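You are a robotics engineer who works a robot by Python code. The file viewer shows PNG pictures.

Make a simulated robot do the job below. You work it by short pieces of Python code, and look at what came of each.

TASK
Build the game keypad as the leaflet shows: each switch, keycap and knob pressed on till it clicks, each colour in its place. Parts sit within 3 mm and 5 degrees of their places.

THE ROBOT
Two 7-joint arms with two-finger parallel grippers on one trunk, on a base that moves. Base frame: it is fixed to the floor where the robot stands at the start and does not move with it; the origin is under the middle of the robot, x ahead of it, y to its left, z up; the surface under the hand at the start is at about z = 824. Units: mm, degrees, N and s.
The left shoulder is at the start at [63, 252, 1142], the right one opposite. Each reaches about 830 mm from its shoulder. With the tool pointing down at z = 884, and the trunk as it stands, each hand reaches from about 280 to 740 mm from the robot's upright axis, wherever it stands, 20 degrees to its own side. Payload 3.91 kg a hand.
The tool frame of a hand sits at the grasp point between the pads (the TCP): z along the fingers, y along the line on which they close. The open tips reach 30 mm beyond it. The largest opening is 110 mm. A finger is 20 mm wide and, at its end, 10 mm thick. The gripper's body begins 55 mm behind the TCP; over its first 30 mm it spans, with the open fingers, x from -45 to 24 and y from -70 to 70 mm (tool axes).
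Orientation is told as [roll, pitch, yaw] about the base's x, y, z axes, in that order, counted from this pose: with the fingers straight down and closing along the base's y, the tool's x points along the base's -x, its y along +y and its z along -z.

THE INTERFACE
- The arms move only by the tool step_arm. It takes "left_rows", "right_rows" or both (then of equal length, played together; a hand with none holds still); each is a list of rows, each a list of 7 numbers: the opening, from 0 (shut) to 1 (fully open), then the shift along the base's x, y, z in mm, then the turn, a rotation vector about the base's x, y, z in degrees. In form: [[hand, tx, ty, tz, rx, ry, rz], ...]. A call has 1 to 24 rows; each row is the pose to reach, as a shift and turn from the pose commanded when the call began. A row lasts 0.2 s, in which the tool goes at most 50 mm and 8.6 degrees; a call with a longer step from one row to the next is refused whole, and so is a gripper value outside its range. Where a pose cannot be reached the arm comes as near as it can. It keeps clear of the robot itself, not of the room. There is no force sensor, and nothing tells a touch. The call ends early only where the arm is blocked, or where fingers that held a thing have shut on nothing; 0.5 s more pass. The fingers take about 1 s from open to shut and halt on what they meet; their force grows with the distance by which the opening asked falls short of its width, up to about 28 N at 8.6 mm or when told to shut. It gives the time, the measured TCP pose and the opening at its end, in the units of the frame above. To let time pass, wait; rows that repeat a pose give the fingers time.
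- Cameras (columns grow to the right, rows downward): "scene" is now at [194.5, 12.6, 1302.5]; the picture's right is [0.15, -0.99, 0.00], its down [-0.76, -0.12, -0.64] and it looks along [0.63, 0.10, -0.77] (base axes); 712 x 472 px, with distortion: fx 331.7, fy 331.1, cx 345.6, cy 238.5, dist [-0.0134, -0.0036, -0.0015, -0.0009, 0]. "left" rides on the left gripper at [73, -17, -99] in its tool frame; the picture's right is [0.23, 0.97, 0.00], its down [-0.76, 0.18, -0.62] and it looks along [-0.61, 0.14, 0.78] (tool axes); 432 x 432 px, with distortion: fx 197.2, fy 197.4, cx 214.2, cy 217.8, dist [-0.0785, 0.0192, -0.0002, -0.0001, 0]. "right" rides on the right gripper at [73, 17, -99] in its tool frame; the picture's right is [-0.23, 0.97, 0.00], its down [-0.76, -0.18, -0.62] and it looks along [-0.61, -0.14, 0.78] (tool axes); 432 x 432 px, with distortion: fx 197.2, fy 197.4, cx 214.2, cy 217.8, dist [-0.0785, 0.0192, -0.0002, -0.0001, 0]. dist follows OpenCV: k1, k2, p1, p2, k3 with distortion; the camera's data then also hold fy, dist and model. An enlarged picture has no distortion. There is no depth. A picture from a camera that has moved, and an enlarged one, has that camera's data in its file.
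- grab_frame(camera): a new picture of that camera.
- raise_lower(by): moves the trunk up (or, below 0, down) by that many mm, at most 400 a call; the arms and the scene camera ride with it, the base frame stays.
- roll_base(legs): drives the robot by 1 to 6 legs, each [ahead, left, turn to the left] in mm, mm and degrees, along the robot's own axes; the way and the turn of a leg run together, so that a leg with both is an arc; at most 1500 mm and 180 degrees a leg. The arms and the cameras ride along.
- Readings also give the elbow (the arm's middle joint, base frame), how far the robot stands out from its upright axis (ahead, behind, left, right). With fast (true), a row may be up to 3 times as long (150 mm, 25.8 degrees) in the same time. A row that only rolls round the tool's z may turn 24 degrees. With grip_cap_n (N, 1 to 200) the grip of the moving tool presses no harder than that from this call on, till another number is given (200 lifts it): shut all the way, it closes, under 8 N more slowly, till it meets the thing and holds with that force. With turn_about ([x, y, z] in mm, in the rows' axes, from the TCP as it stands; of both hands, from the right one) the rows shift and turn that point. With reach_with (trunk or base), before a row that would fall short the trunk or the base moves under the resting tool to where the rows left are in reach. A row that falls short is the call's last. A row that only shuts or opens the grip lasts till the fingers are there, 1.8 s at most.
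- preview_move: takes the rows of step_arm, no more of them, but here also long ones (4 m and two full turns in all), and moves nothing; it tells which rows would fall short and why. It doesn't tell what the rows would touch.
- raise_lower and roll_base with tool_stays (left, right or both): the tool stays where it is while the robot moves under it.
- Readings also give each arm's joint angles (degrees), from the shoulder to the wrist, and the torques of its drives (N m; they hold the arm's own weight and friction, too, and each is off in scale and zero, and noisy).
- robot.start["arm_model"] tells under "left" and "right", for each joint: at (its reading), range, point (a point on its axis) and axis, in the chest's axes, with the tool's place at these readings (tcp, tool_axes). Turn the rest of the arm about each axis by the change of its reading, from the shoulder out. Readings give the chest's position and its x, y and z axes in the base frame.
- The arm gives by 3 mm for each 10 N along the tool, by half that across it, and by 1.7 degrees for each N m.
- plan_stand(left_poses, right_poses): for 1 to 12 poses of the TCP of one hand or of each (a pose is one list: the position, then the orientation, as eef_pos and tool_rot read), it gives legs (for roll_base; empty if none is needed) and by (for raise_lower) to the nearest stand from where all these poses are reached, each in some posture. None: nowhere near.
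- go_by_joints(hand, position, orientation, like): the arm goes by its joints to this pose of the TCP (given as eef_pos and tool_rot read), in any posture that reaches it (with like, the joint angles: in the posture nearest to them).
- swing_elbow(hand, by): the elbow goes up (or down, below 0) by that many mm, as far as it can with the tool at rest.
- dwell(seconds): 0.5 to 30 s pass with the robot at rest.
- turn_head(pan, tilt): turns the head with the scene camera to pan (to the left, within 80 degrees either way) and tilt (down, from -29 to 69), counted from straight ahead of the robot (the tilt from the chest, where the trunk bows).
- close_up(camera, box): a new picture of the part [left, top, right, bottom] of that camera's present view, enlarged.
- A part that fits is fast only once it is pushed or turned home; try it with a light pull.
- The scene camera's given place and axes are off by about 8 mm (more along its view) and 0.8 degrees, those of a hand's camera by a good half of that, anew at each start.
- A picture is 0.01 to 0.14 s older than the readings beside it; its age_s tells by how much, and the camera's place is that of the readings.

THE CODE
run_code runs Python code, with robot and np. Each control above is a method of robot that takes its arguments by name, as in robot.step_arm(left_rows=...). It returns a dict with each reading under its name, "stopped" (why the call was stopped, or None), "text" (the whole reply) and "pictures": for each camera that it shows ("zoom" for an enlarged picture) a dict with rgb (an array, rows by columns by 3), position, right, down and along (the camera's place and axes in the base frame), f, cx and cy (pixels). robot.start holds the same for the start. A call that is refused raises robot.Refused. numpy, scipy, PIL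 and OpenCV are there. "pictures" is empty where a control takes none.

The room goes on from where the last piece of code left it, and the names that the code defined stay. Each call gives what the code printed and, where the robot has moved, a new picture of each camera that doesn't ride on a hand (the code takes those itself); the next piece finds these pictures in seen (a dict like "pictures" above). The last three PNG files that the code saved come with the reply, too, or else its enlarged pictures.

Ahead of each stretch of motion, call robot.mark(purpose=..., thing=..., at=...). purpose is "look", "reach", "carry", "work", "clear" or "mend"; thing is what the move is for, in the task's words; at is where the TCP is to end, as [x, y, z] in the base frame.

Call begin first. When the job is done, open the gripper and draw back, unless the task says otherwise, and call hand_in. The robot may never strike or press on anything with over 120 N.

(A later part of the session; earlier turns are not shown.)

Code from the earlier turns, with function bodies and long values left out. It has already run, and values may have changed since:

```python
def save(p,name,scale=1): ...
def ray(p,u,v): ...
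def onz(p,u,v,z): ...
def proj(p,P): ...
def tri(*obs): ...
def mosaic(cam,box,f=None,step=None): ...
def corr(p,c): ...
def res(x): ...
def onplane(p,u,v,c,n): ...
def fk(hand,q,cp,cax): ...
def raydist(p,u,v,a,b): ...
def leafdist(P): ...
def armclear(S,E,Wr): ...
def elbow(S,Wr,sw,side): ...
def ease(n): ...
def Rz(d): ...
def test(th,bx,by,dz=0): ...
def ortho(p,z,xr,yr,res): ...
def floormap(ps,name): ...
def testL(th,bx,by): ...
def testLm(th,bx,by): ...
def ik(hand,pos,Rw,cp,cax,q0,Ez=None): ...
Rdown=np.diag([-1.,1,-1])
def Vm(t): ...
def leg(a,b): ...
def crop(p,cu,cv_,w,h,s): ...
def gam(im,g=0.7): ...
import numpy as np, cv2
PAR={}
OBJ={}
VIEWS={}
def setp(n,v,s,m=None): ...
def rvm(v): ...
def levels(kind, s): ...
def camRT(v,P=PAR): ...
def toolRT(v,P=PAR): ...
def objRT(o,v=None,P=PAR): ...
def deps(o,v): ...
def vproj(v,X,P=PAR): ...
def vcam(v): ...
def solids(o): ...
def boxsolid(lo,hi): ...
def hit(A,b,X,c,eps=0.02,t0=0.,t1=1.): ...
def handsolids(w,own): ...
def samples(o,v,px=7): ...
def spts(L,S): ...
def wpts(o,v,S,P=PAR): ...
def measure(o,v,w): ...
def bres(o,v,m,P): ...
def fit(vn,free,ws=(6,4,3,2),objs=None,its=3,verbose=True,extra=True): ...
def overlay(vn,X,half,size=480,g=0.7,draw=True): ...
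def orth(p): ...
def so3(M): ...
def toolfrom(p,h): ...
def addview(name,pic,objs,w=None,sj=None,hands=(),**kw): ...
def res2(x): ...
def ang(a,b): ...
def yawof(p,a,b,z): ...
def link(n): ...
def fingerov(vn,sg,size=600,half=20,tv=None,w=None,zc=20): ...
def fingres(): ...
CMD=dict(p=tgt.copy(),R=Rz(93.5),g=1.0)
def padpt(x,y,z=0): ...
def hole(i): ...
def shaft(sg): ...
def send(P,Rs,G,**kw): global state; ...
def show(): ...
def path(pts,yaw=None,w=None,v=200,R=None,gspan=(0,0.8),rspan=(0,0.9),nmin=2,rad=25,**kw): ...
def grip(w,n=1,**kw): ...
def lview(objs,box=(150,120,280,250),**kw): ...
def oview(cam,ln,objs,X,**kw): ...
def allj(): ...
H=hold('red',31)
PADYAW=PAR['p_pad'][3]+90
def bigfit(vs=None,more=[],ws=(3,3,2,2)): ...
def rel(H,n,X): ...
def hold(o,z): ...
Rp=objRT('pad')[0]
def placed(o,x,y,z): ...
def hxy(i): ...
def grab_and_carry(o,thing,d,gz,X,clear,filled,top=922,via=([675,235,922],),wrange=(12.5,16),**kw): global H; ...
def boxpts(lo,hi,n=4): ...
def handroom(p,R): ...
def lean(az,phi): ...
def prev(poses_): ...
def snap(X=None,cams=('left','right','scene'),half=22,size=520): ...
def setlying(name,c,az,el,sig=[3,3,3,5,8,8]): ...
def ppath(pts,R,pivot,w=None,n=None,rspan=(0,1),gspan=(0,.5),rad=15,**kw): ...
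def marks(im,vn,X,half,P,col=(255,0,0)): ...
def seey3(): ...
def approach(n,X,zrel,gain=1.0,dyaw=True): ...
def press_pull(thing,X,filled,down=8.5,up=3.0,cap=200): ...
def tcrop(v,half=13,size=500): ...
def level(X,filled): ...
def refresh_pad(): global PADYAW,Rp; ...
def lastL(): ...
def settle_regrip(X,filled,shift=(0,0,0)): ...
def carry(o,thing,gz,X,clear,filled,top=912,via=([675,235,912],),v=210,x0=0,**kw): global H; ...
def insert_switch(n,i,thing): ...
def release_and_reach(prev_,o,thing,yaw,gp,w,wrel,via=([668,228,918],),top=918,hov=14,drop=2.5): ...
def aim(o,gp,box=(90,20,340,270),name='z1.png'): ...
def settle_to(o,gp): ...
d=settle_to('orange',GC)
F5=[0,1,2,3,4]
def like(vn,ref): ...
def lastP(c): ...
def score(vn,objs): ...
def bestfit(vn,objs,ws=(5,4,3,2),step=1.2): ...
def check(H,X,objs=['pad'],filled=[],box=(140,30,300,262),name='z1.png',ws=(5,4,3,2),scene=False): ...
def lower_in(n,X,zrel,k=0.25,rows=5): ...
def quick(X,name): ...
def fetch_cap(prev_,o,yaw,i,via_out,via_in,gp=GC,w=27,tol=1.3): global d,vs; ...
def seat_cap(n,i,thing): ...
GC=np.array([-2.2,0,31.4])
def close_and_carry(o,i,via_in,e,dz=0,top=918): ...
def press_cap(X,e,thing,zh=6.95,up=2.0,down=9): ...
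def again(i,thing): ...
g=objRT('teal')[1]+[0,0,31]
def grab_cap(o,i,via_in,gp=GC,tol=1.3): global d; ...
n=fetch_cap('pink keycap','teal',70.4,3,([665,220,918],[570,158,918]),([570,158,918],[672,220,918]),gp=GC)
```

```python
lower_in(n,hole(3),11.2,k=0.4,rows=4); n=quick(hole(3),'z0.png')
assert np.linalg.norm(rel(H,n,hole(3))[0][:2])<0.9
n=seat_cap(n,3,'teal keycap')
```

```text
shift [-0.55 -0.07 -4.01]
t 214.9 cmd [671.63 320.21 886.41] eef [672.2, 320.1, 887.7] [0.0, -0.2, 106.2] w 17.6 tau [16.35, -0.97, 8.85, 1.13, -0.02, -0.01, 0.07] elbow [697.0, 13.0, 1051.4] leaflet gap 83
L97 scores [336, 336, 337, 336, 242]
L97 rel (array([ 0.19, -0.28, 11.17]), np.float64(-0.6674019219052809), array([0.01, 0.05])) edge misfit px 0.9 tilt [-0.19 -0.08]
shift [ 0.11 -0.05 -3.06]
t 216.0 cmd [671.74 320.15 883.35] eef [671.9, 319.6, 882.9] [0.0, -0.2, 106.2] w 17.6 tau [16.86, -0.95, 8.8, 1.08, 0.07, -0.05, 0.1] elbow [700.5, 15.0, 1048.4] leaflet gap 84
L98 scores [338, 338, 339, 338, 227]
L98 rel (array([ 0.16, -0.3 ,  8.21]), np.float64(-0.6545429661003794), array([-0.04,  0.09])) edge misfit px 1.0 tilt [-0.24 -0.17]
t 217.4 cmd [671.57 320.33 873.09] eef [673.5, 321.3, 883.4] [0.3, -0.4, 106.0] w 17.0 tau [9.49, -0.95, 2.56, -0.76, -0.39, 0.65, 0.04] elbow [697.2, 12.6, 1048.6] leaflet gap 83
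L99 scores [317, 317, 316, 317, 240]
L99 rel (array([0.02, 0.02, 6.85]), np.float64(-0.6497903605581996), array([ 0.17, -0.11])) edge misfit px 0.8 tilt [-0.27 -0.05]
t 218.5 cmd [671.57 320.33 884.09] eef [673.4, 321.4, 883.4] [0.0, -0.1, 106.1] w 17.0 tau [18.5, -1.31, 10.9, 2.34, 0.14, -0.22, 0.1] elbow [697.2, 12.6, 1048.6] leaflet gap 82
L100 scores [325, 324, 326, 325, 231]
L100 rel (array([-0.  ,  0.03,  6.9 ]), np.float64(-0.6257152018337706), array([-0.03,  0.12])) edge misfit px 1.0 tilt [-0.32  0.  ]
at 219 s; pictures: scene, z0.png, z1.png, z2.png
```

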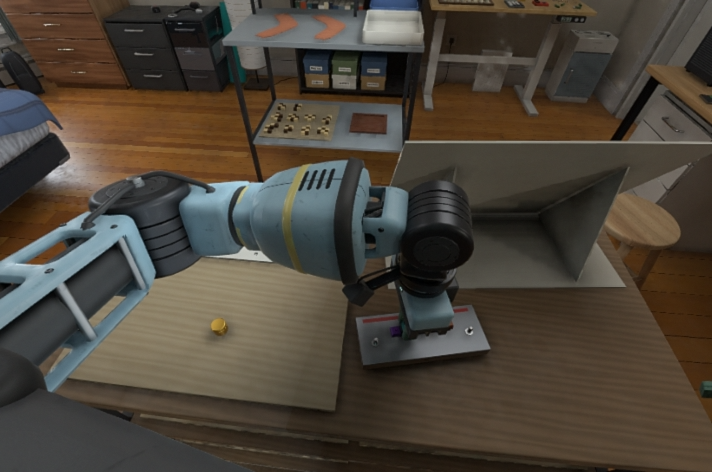

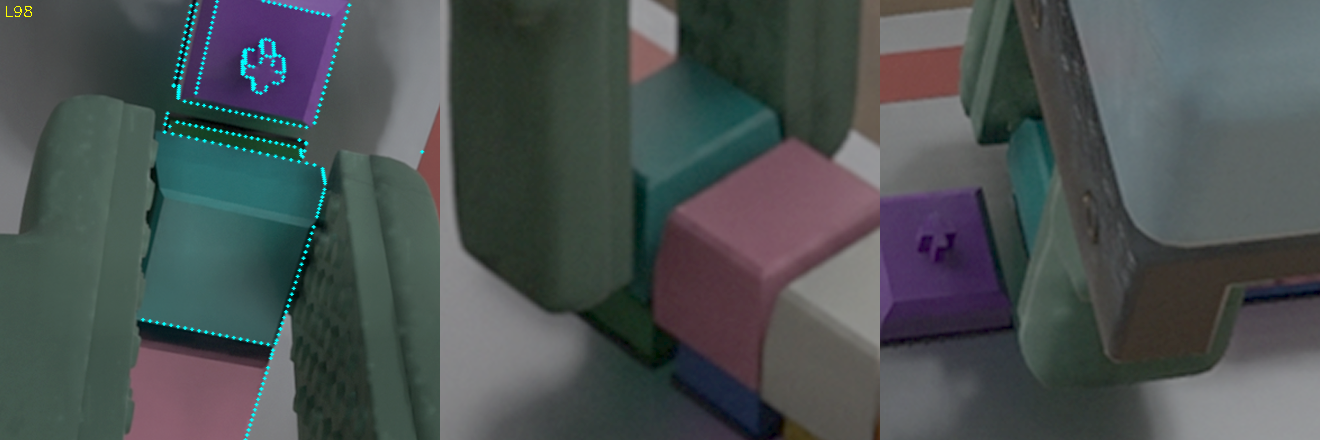

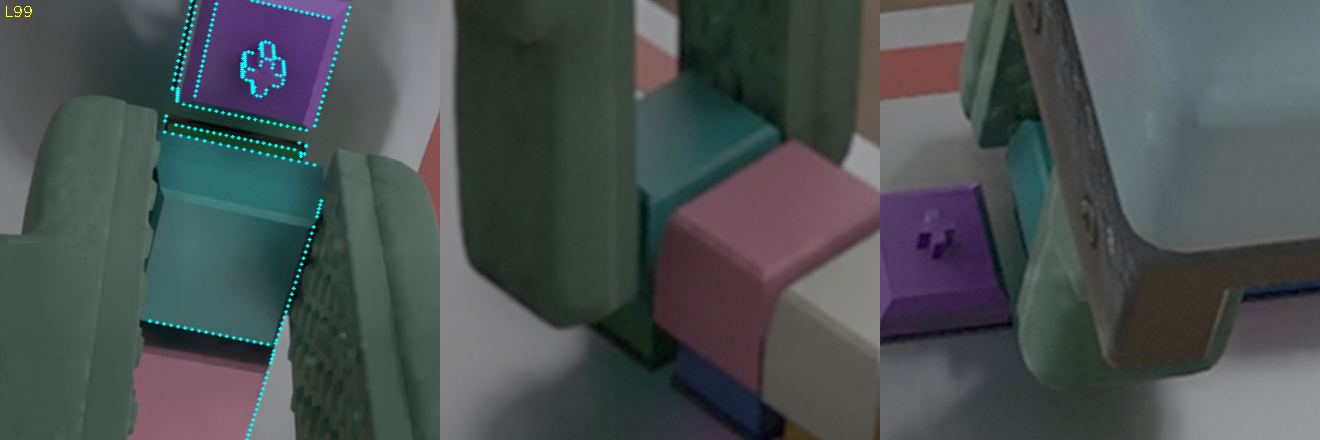

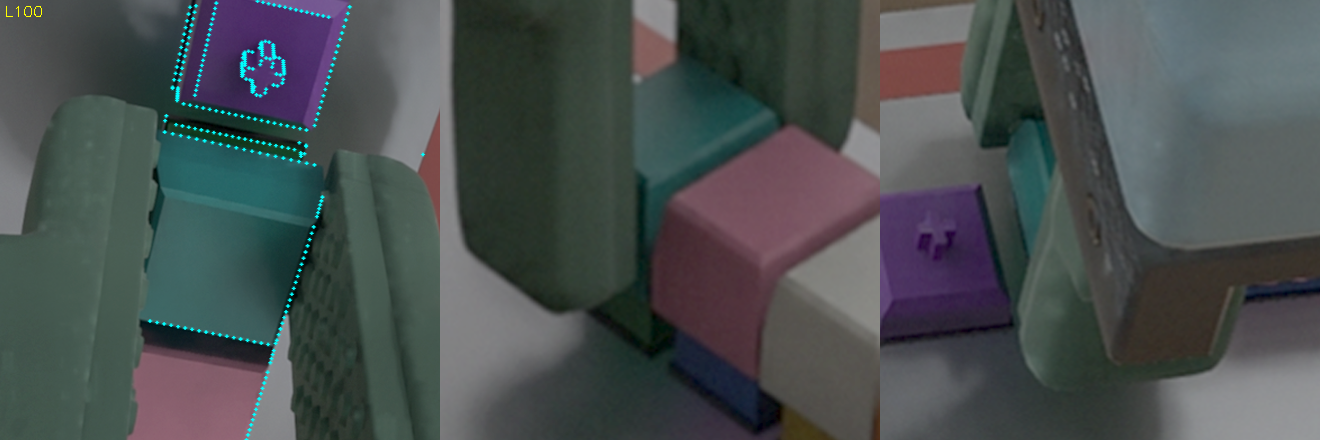

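```python
placed('teal',*hxy(3),6.9); BIAS=np.array([0.6,0.6,-0.4])
n=fetch_cap('teal keycap','black',120.3,4,([655,205,918],),([660,205,918],),gp=GC)
```

```text
t 219.2 cmd [671.57 320.33 881.09] eef [673.2, 319.7, 881.0] [0.0, -0.1, 106.1] w 27.3 tau [16.18, -0.51, 8.36, 1.84, 0.05, -0.01, 0.1] elbow [696.6, 12.6, 1049.0] leaflet gap 82
t 222.2 cmd [493.84 119.62 878.45] eef [494.2, 119.1, 877.6] [0.0, -0.2, 119.9] w 27.3 tau [19.26, 1.36, 8.67, 1.1, 0.02, -0.09, 0.1] elbow [718.0, -95.2, 1065.6] leaflet gap 118
L101 n 179 med 0.22 jit [ 0.01 -0.77 -0.32  0.05  0.1  -0.01]
to go [ -0.79   0.81 -13.23] tool rot [  0.1   -0.31 119.96] part yaw 30.20686721090466 bias [ 1.51 -0.34 -1.18]
P102r n 456 med 0.44 jit [ 1.26 -0.09  1.14  0.05  0.05 -0.06]
P102s n 686 med 0.34 jit [ 0.32 -1.33 -0.44  0.1   0.07  0.02]
keypad moved [-0.04 -0.19  0.05  0.02  0.    0.  ]
t 223.2 cmd [493.68 119.78 864.67] eef [495.2, 119.0, 864.4] [0.0, -0.2, 119.9] w 27.3 tau [18.96, 1.54, 8.28, 0.97, 0.02, -0.02, 0.06] elbow [717.5, -92.9, 1060.7] leaflet gap 115
L103 n 146 med 0.17 jit [ 0.84  1.18  0.04 -0.02  0.05  0.  ]
to go [-1.34 -0.08  0.18] tool rot [  0.08  -0.25 119.95] part yaw 30.20686721090466 bias [ 2.19  0.42 -0.81]
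in tool [-2.81  1.2  31.22]
t 224.4 cmd [493.68 119.78 864.67] eef [495.1, 118.8, 864.4] [-0.1, -0.2, 120.3] w 17.6 tau [18.83, 1.19, 8.13, 0.86, 0.01, -0.08, 0.1] elbow [717.5, -92.9, 1060.7] leaflet gap 115
t 227.3 cmd [677.78 300.96 889.95] eef [677.5, 302.6, 889.7] [0.0, 0.2, 106.4] w 17.6 tau [17.04, -0.52, 8.99, 1.39, 0.0, 0.05, 0.11] elbow [701.3, -1.8, 1052.1] leaflet gap 88
L104 scores [232, 232, 232, 232, 232]
R104 scores [257, 257, 257, 257, 257]
L104 n 355 med 0.38 jit [ 0.46 -1.36 -0.18 -0.18  0.06  0.14]
R104 n 348 med 0.38 jit [ 0.69 -0.67  0.44  0.01  0.04 -0.  ]
in hand [ -2.96  -0.11  30.97  -0.13 180.     0.09] rel (array([ 0.41,  0.17, 15.05]), np.float64(-0.11095926359242014), array([0.04, 0.34]))
bias [ 0.75  0.93 -0.29]
at 227 s; pictures: scene, z2.png, z1.png
```

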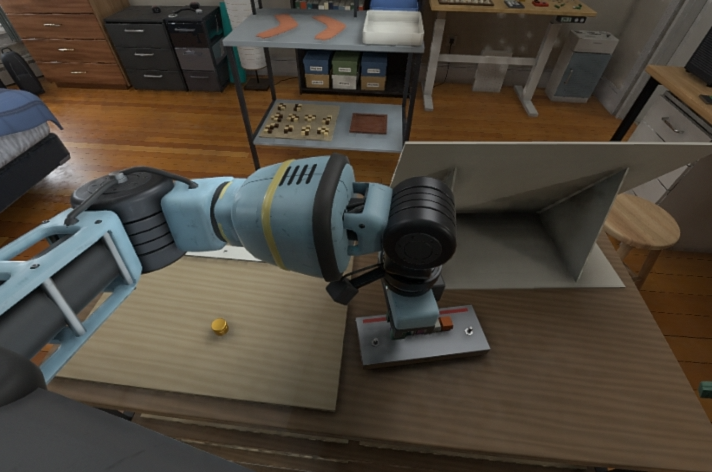

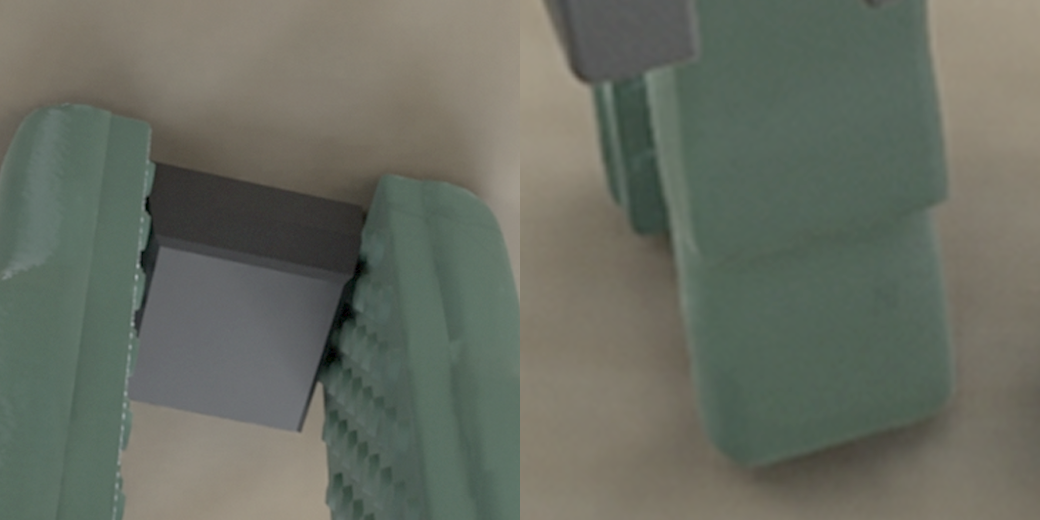

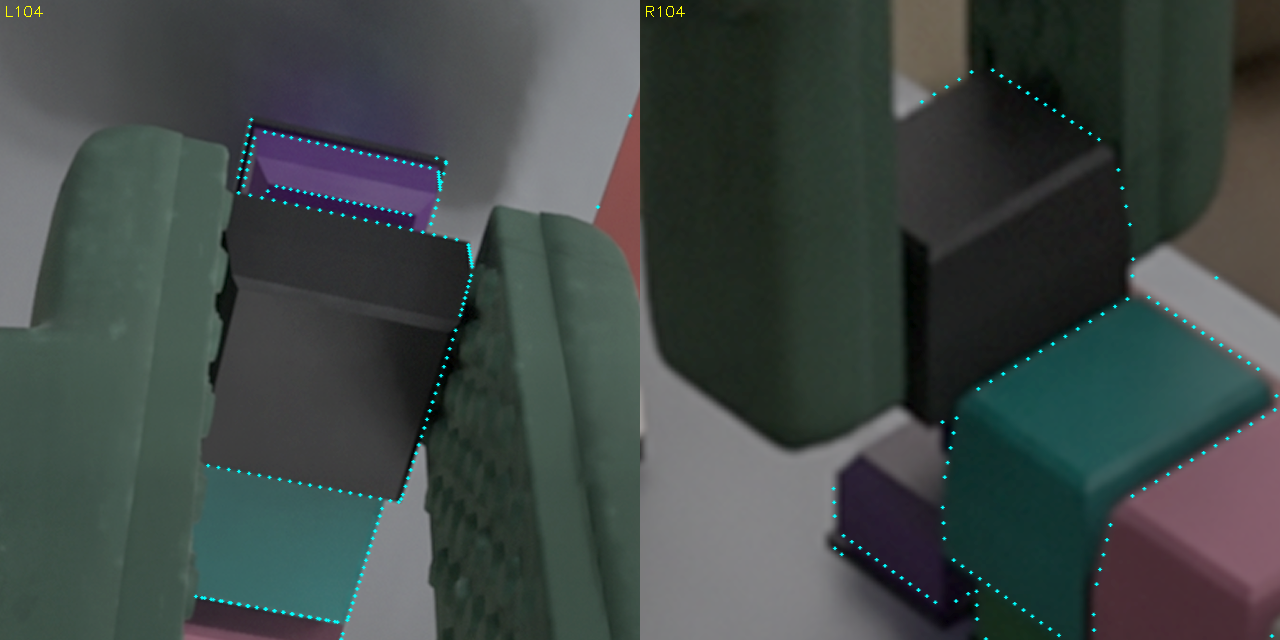

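```python
n=seat_cap(n,4,'black keycap')
```

```text
shift [-0.31 -0.13 -7.03]
t 228.6 cmd [677.47 300.83 882.91] eef [680.0, 301.1, 881.6] [0.0, 0.1, 106.4] w 17.6 tau [16.39, -0.62, 8.69, 1.28, -0.02, -0.01, 0.12] elbow [701.1, -4.7, 1050.0] leaflet gap 88
L105 scores [192, 192, 192, 192, 147]
L105 rel (array([0.02, 0.13, 8.16]), np.float64(-0.08465016189035168), array([0.06, 0.27])) edge misfit px 0.6 tilt [-0.12  0.08]
t 229.9 cmd [677.48 300.73 872.71] eef [678.8, 301.0, 880.9] [0.2, -0.2, 106.4] w 17.1 tau [10.12, -0.37, 3.32, -0.51, -0.27, 0.62, 0.07] elbow [698.5, -6.1, 1049.4] leaflet gap 90
L106 scores [185, 185, 185, 185, 181]
L106 rel (array([ 0.05, -0.04,  6.82]), np.float64(-0.09513558345773276), array([0.34, 0.05])) edge misfit px 0.6 tilt [-0.11  0.13]
t 231.1 cmd [677.48 300.73 883.71] eef [677.8, 302.4, 881.7] [0.0, 0.2, 106.4] w 17.1 tau [18.65, -1.35, 10.33, 2.0, 0.14, -0.3, 0.05] elbow [698.5, -6.1, 1049.4] leaflet gap 89
L107 scores [194, 194, 194, 194, 194]
L107 rel (array([ 0.07, -0.12,  6.86]), np.float64(-0.04932223717190709), array([ 0.03, -0.15])) edge misfit px 1.1 tilt [0.34 0.15]
at 231 s; pictures: scene, z0.png, z1.png, z2.png
```

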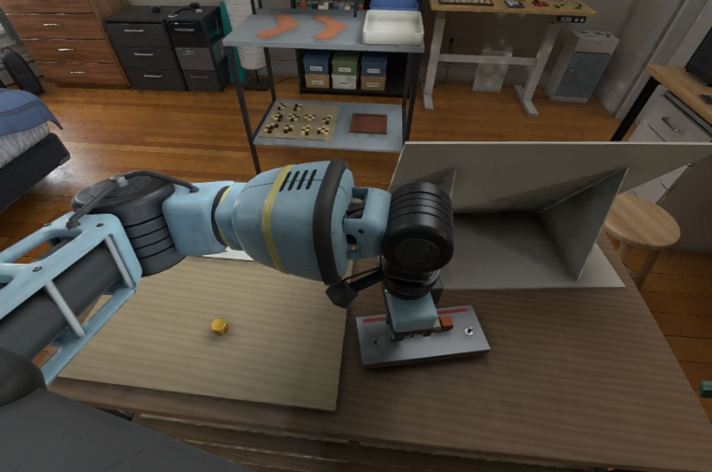

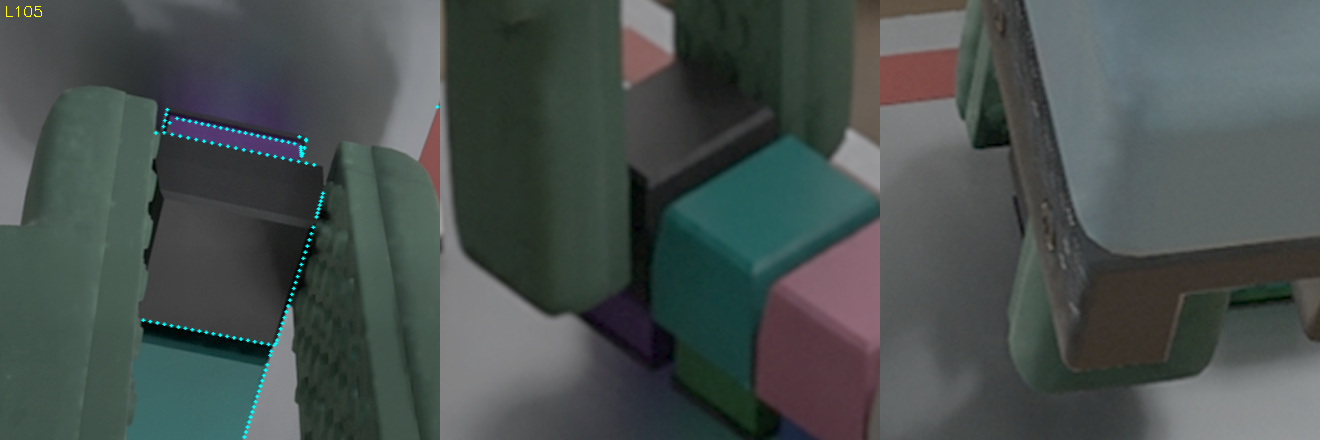

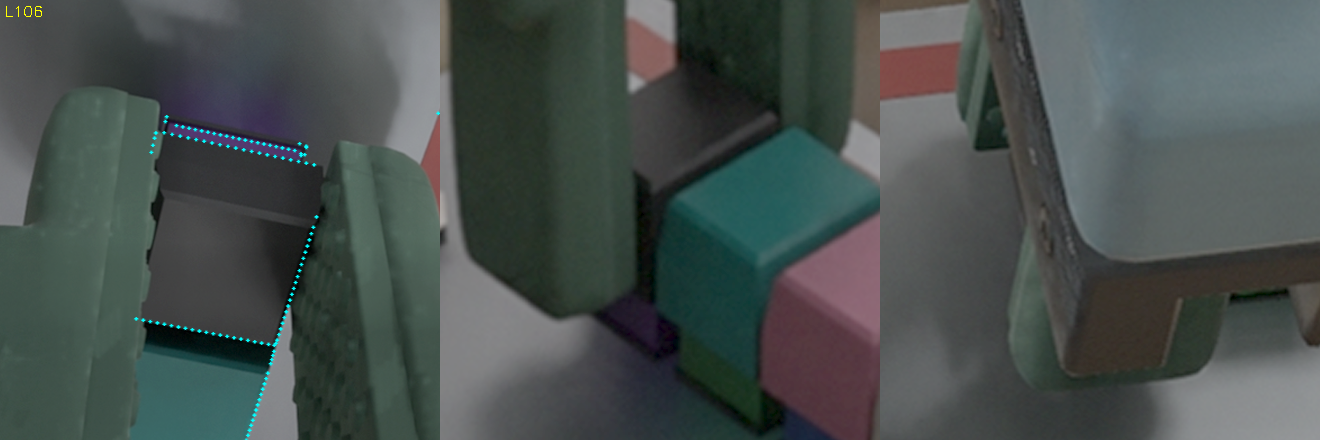

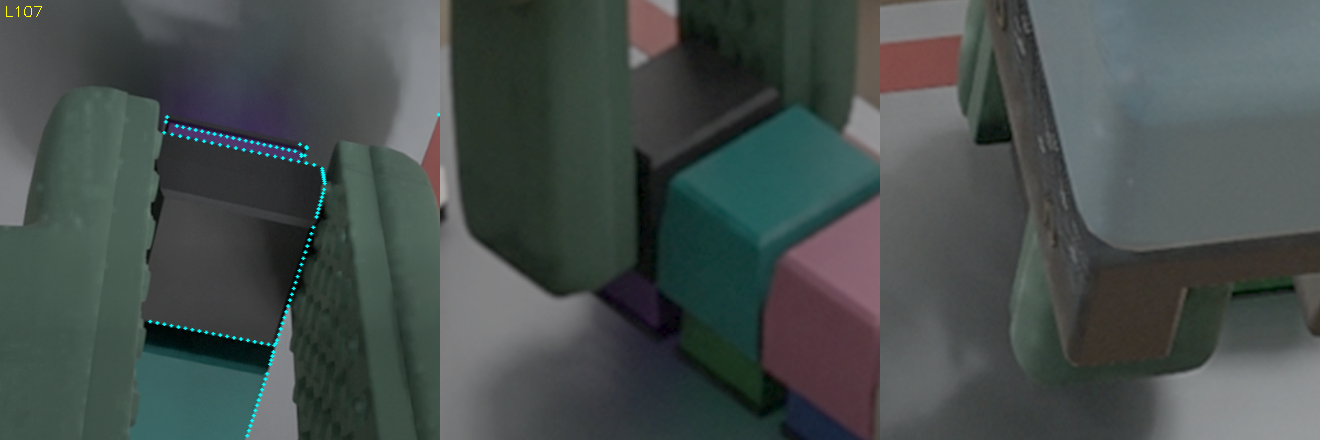

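```python
show()
print({k:PAR[k] for k in PAR if 'knob' in k or 'pad' in k})
print(OBJ['knob1'], OBJ['knob2'])
```

```text
t 231.1 cmd [677.48 300.73 883.71] eef [677.8, 302.4, 881.7] [0.0, 0.2, 106.4] w 17.1 tau [18.65, -1.35, 10.33, 2.0, 0.14, -0.3, 0.05] elbow [698.5, -6.1, 1049.4] leaflet gap 89
{'p_pad': array([672.52, 342.54, 843.63,  16.41,   0.  ,   0.  ]), 's_pad': array([ 37.88,  95.03,  19.  , -30.02,   3.09,  85.11,  -6.04,  19.04,   7.24,   8.12,  72.06,   2.97,  14.23,   1.87,   1.5 ,   0.13]), 's_knob': array([10.47, 10.82, 17.03, 10.47, 17.89]), 'p_knob1': array([496.84, 158.03,   0.  ,   0.  ,   0.  ,   0.  ]), 'p_knob2': array([712.63,  36.28,   0.  ,   0.  ,   0.  ,   0.  ])}
{'kind': 'knob', 'on': 'board'} {'kind': 'knob', 'on': 'board'}
at 231 s; pictures: none, as the robot has not moved
```

```python
r=robot.grab_frame(camera='scene'); im=r['pictures']['scene']['rgb']
import cv2
save(cv2.resize(im,None,fx=2,fy=2,interpolation=cv2.INTER_CUBIC),'z0.png')
k1=objRT('knob1')[1]; k2=objRT('knob2')[1]; print(k1,k2,shaft(1),shaft(-1))
save(np.hstack([snap(k1+[0,0,9],('scene',),24,440),snap(k2+[0,0,9],('scene',),24,440)]),'z1.png')
save(np.hstack([snap(shaft(1)+[0,0,7],('scene','right'),24,400),snap(shaft(-1)+[0,0,7],('scene','right'),24,400)]),'z2.png')
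```

```text
[496.84 158.03 832.65] [712.63  36.28 832.65] [659.95 413.96 843.63] [700.66 275.72 843.63]
at 231 s; pictures: z0.png, z1.png, z2.png
```

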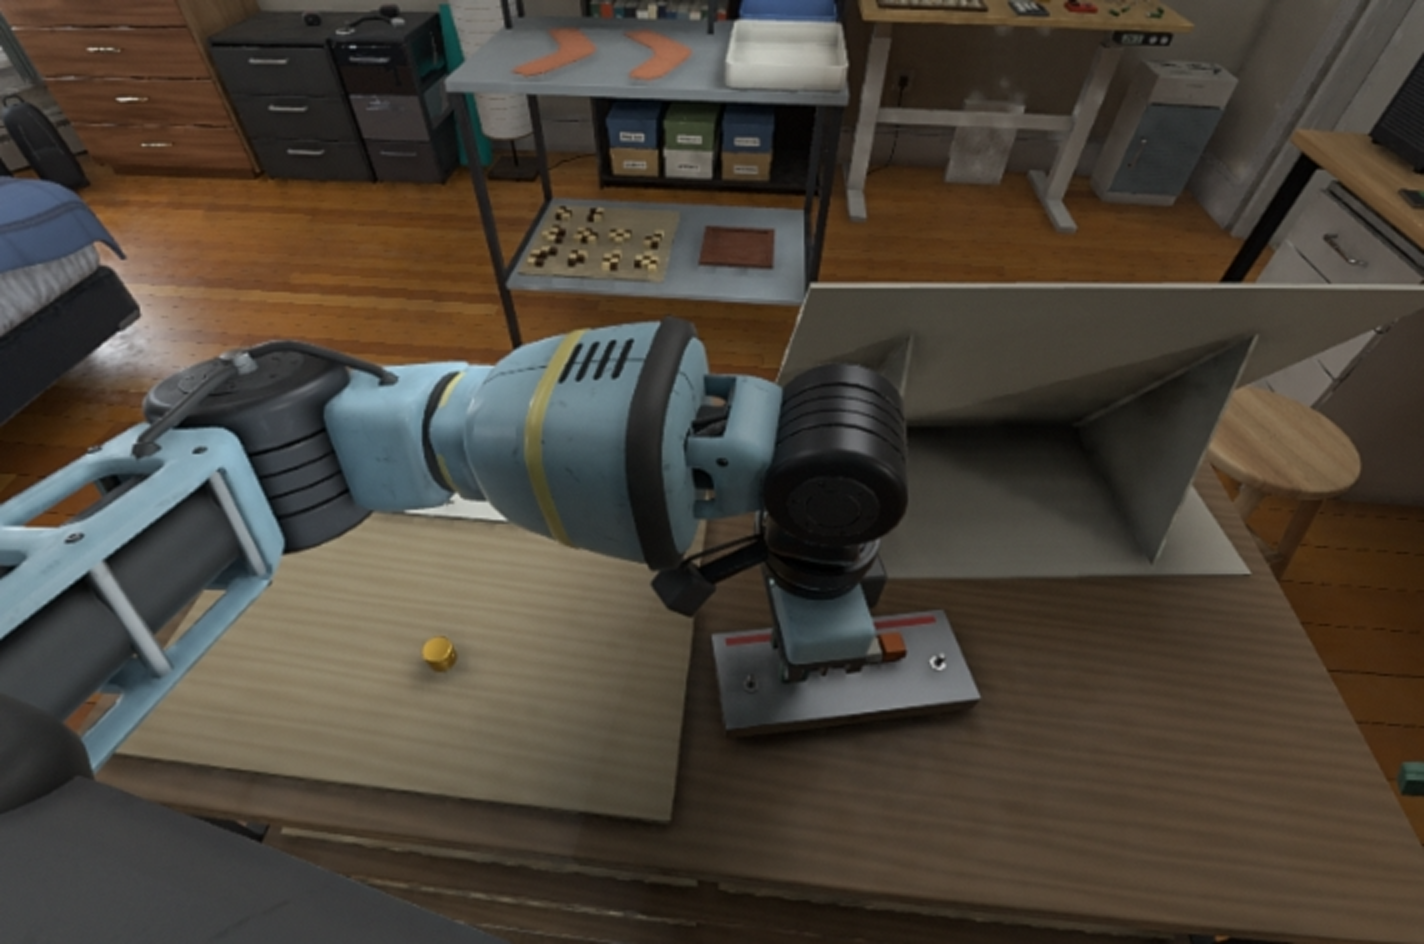

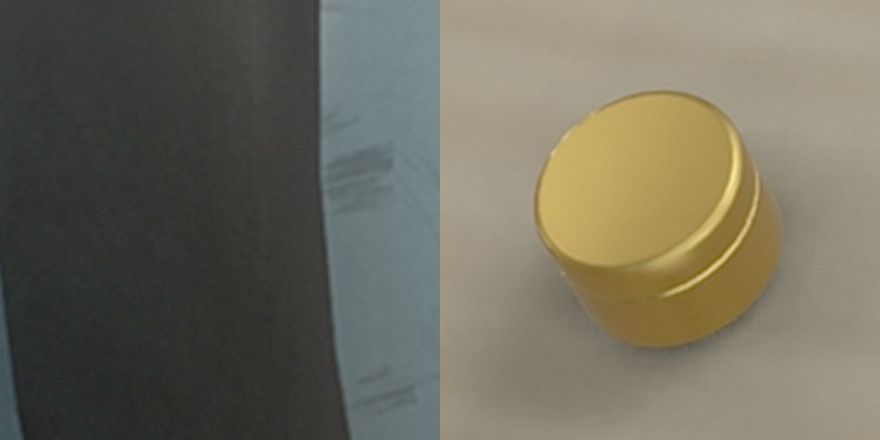

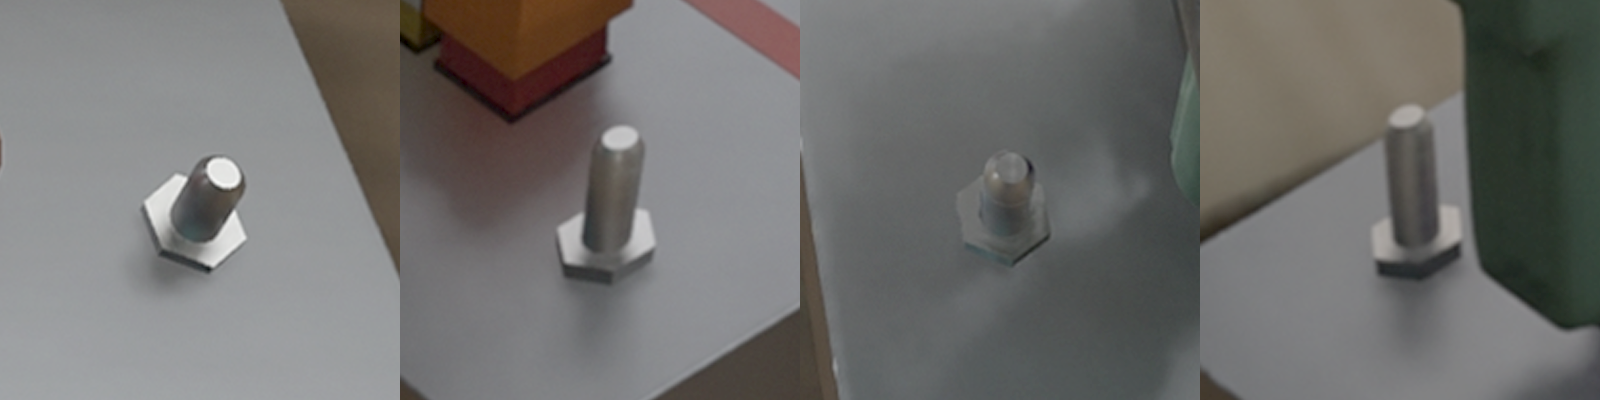

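```python
placed('black',*hxy(4),6.9)
gp=np.array([0,0,33.5])
print(prev([(k2+[0,0,90],Rz(PADYAW)),(k2+[0,0,33],Rz(PADYAW))]))
d=release_and_reach('black keycap','knob2','knob',PADYAW,gp,32,27,via=([690,215,920],),top=922,hov=0,drop=3)
e=(CMD['R']@Rdown).T@d+gp; print('in tool',e)
save(snap(k2+[0,0,9],('left','scene'),26,480),'z2.png')
```

```text
every row is in reach
t 231.8 cmd [677.48 300.73 880.71] eef [678.8, 302.0, 882.6] [0.0, 0.2, 106.4] w 27.1 tau [15.91, -1.04, 8.83, 1.23, 0.04, 0.02, 0.09] elbow [700.2, -6.1, 1047.4] leaflet gap 90
t 234.6 cmd [712.03  35.68 866.55] eef [715.8, 37.4, 865.3] [0.1, -0.1, 106.3] w 30.3 tau [10.23, 4.1, 7.44, 1.6, -0.01, -0.09, 0.13] elbow [841.2, -247.6, 1077.3] leaflet gap 254
L108 n 74 med 0.69 jit [-0.33  0.33  0.08  0.06  0.19  0.03]
to go [-1.33 -1.56  1.92] tool rot [  0.26  -0.13 106.41] part yaw 0.0 bias [ 2.1   2.13 -2.32]
in tool [ 1.12  1.72 31.58]
at 235 s; pictures: scene, z1.png, z2.png
```

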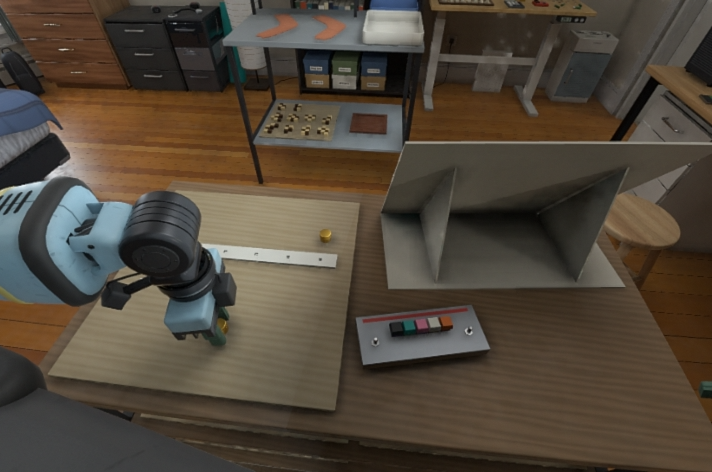

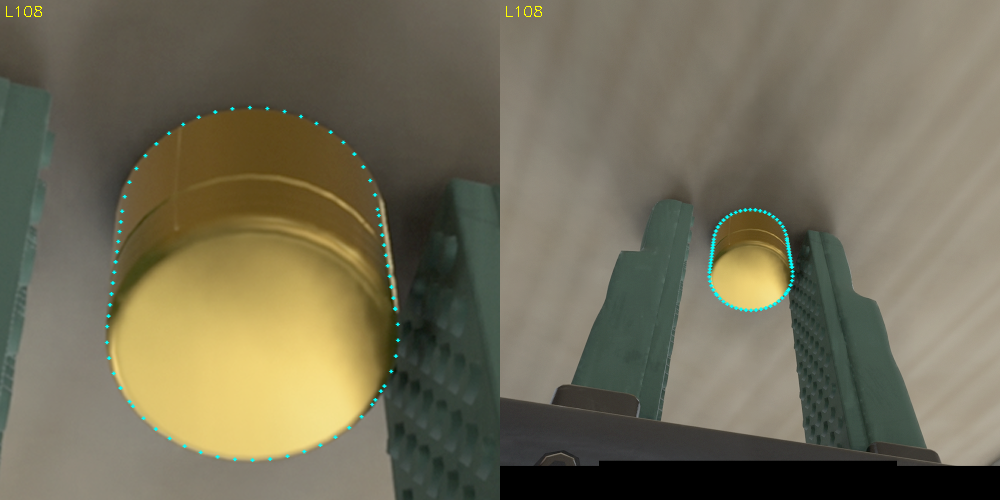

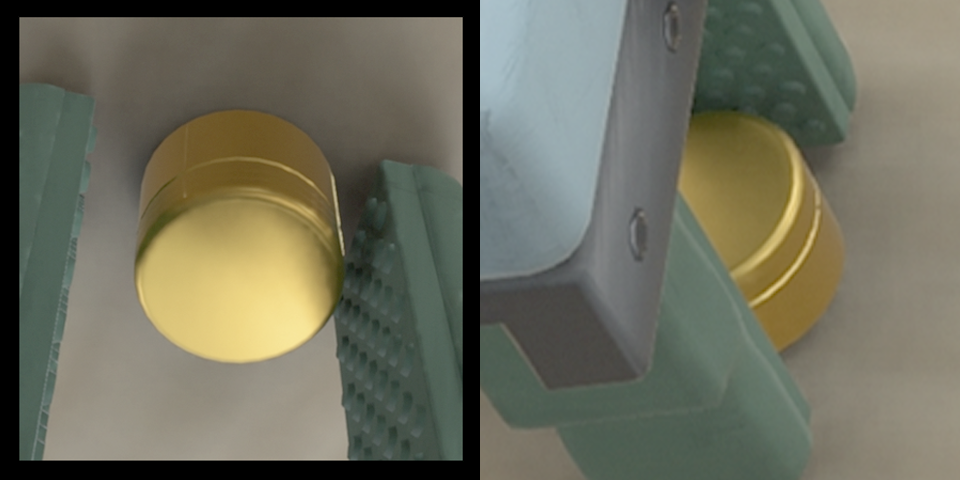

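```python
vs=refresh_pad()
save(np.vstack([np.hstack([overlay(v,X+[0,0,7],h,400) for X,h in ((shaft(1),16),(hole(2),60),(shaft(-1),16))]) for v in vs]),'z0.png')
grip(0,grip_cap_n=7.5)
d=aim('knob2',gp); e=(CMD['R']@Rdown).T@d+gp; print('in tool',e)
```

```text
P109r n 462 med 0.42 jit [ 1.47 -0.21  0.06 -0.01  0.05 -0.01]
P109s n 579 med 0.29 jit [-1.09 -1.66  0.56  0.09 -0.11 -0.03]
keypad moved [-0.08 -0.42  0.06 -0.17  0.    0.  ]
t 235.6 cmd [712.03  35.68 866.55] eef [713.8, 37.1, 864.1] [0.1, -0.1, 106.3] w 21.3 tau [10.39, 4.01, 7.82, 0.78, 0.07, -0.06, 0.05] elbow [841.4, -242.1, 1077.0] leaflet gap 253
L110 n 55 med 0.60 jit [-1.41 -0.68 -1.09 -0.01 -0.08 -0.01]
to go [ 0.55 -1.2   2.01] tool rot [  0.    -0.06 106.34] part yaw 0.0 bias [ 0.06  1.76 -2.41]
in tool [ 1.3  -0.19 31.49]
at 236 s; pictures: scene, z0.png, z1.png
```

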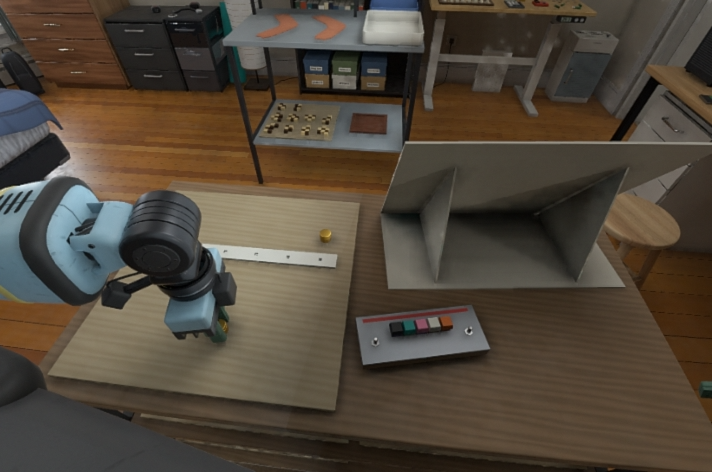

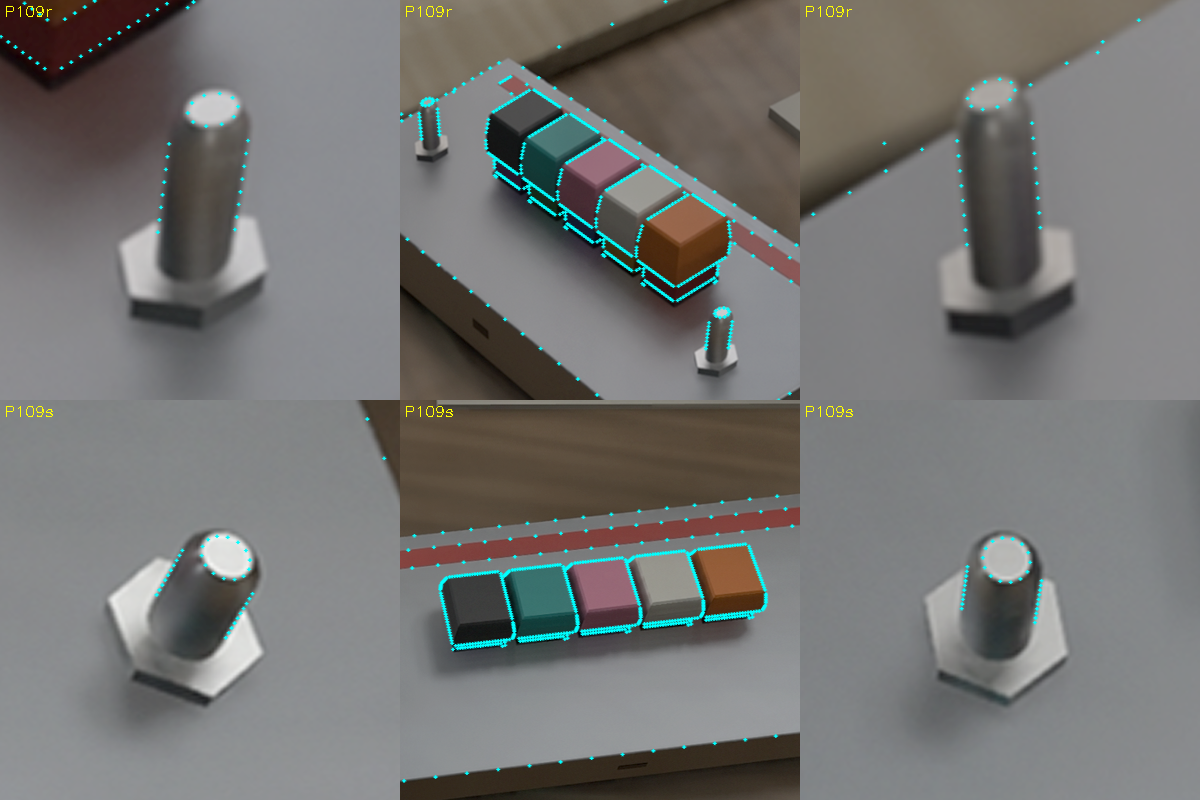

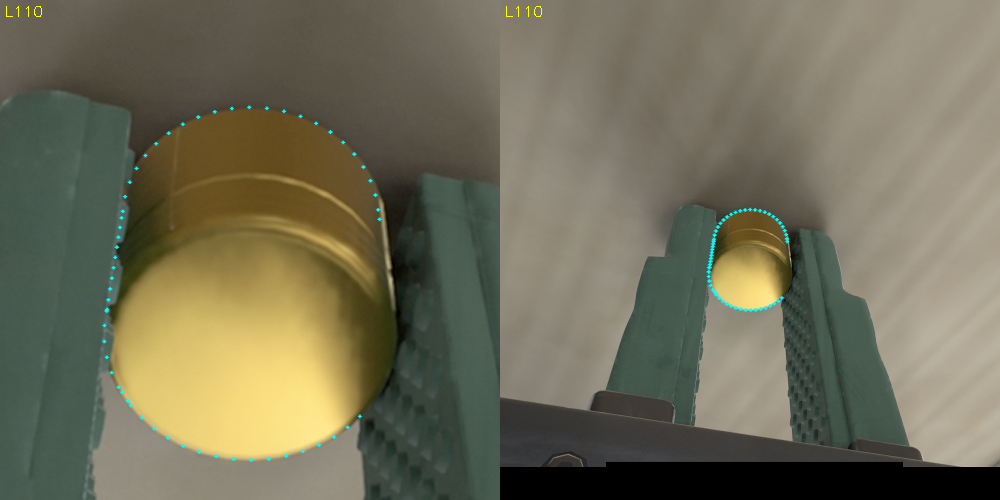

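```python
X=shaft(1)
for p in ([690,235,925],[675,330,925],[X[0],X[1],925],[X[0],X[1],894],[X[0],X[1],870]): print(p,handroom(np.array(p,float),Rz(PADYAW)))
pr=corr(robot.grab_frame(camera='right')['pictures']['right'],PAR['m_right'])
print(proj(pr,X),proj(pr,X+[0,0,40]),proj(pr,shaft(-1)),proj(pr,shaft(-1)+[0,0,40]))
print(prev([(np.array([712,36,925.]),Rz(PADYAW)),(np.array([690,235,925.]),Rz(PADYAW)),(np.array([X[0],X[1],925.]),Rz(PADYAW)),(np.array([X[0],X[1],868.]),Rz(PADYAW))]))
```

```text
[690, 235, 925] (np.float64(81.33792154943185), np.float64(978.0))
[675, 330, 925] (np.float64(76.22872697273249), np.float64(978.0))
[np.float64(660.0825040295499), np.float64(413.57801234818015), 925] (np.float64(75.46480817939172), np.float64(978.0))
[np.float64(660.0825040295499), np.float64(413.57801234818015), 894] (np.float64(75.62534593838419), np.float64(947.0))
[np.float64(660.0825040295499), np.float64(413.57801234818015), 870] (np.float64(78.56905529727854), np.float64(923.0))
[[280.76  94.37]] [[283.44  69.54]] [[232.64  59.87]] [[230.14  36.51]]
every row is in reach
at 236 s; pictures: scene
```

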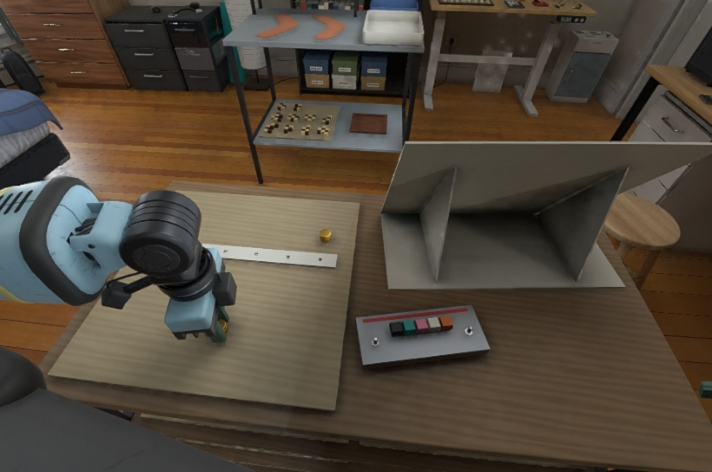

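```python
n=carry('knob2','knob',31.5,X,19,F5,top=922,via=(),x0=1.2,v=220)
```

```text
t 239.2 cmd [659.25 414.08 894.23] eef [660.5, 414.7, 893.5] [0.1, -0.1, 106.3] w 21.3 tau [17.46, -1.63, 8.8, 1.85, -0.02, 0.01, 0.14] elbow [704.0, 109.8, 1064.0] leaflet gap 76
L111 scores [257, 257, 257, 257, 171]
R111 scores [174, 174, 174, 174, 174]
L111 n 417 med 0.50 jit [-0.81  0.05  0.37  0.06 -0.09 -0.06]
R111 n 243 med 0.44 jit [ 2.06 -0.39  0.16  0.01  0.11 -0.09]
in hand [  0.88   0.14  32.42   0.   179.99  -0.  ] rel (array([ 0.99, -0.53, 16.89]), np.float64(0.018078276838721763), array([ 0.02, -0.06]))
bias [ 1.84  0.11 -1.29]
at 239 s; pictures: scene, z1.png
```

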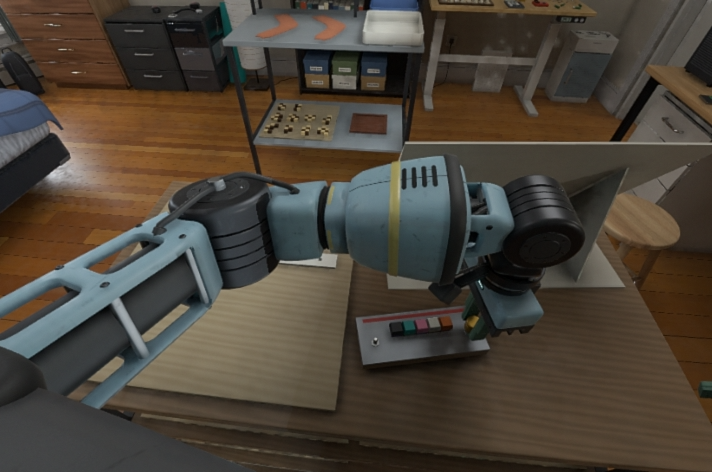

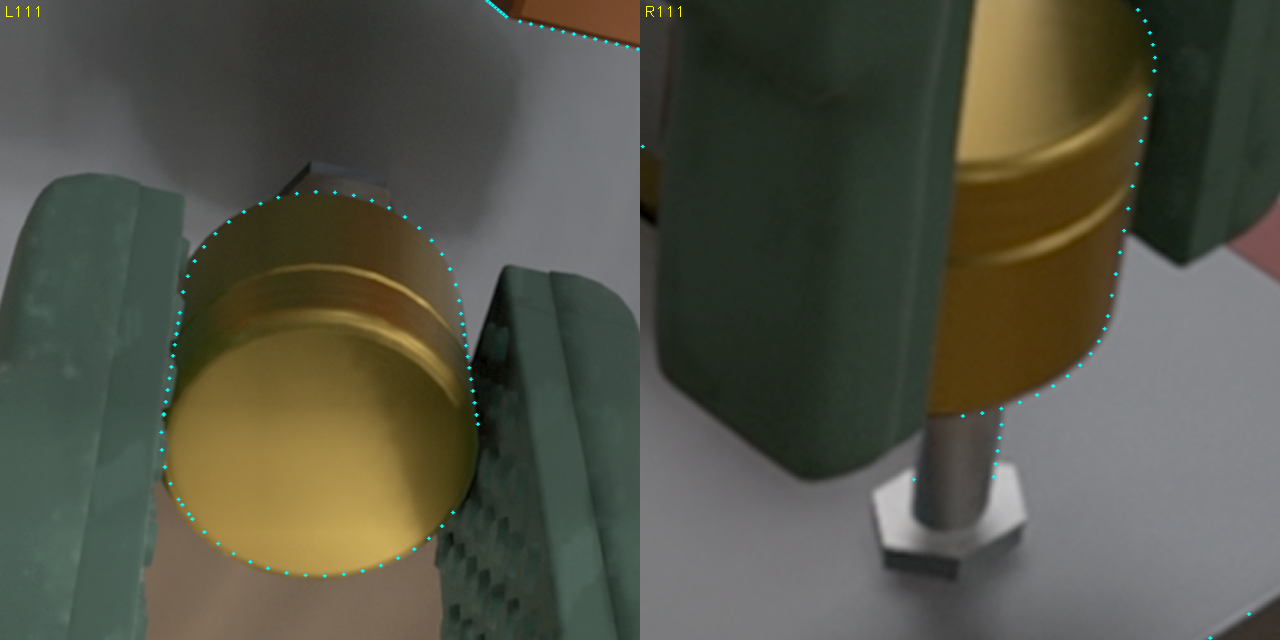

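```python
lower_in(n,X,7.5,k=0.4,rows=8)
n=quick(X,'z0.png')
```

```text
shift [ -0.42  -0.12 -10.16]
t 241.1 cmd [658.83 413.96 884.06] eef [659.8, 415.8, 882.8] [0.1, -0.1, 106.3] w 21.3 tau [16.9, -2.67, 8.56, 1.64, -0.01, 0.05, 0.1] elbow [701.5, 109.8, 1057.4] leaflet gap 77
L112 scores [126, 136, 77, 123, 154]
L112 rel (array([-0.24,  0.44,  7.11]), np.float64(-0.13758112928189803), array([ 0.06, -0.63])) edge misfit px 1.7 tilt [0.48 0.17]
at 241 s; pictures: scene, z0.png
```

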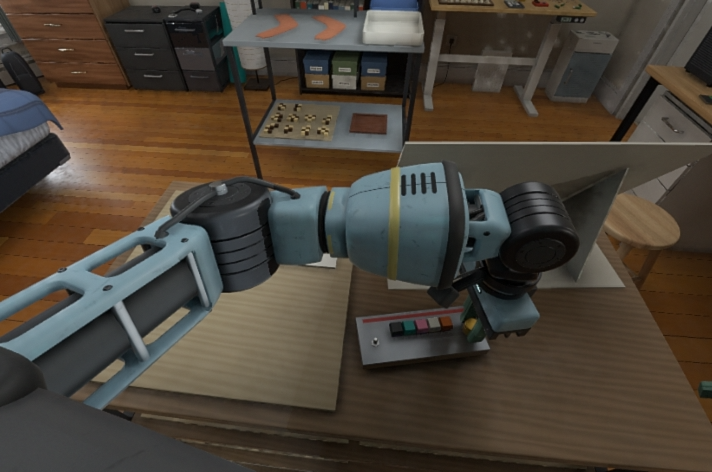

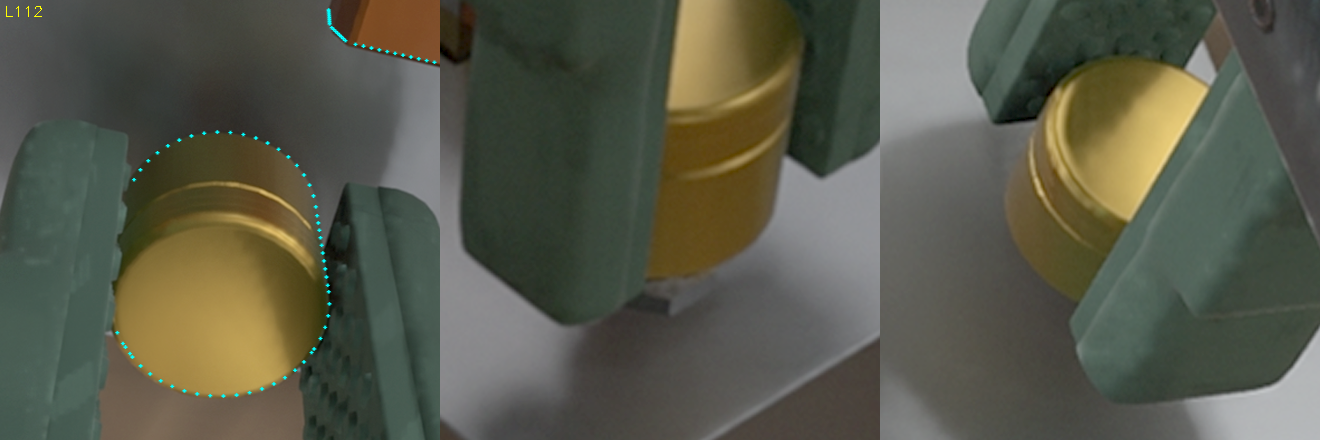

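```python
e=rel(H,n,X)[0]; zh=2.3; down=9
zc=CMD['p'][2]-(e[2]-zh); p=CMD['p']+Rp@[-e[0]*.7,-e[1]*.7,0]
robot.mark(purpose='work',thing='knob',at=[float(p[0]),float(p[1]),float(zc)])
zs=[p[2]]+list(p[2]+(zc-down-p[2])*ease(6))
send([np.array([p[0],p[1],z]) for z in zs],[CMD['R']]*7,[0]*7,grip_cap_n=200); show(); n=quick(X,'z1.png')
print('zc',zc)
```

```text
t 242.7 cmd [659.08 413.71 870.26] eef [659.9, 413.8, 879.2] [0.2, -0.2, 106.3] w 21.3 tau [9.97, -1.9, 2.82, -0.15, -0.12, 0.45, 0.08] elbow [707.2, 109.2, 1055.2] leaflet gap 77
L113 scores [235, 235, 112, 183, 234]
L113 rel (array([-0.31, -0.26,  2.21]), np.float64(0.010351726324813626), array([ 0.08, -0.35])) edge misfit px 1.6 tilt [ 0.14 -0.1 ]
zc 879.2554492656038
at 243 s; pictures: scene, z1.png
```

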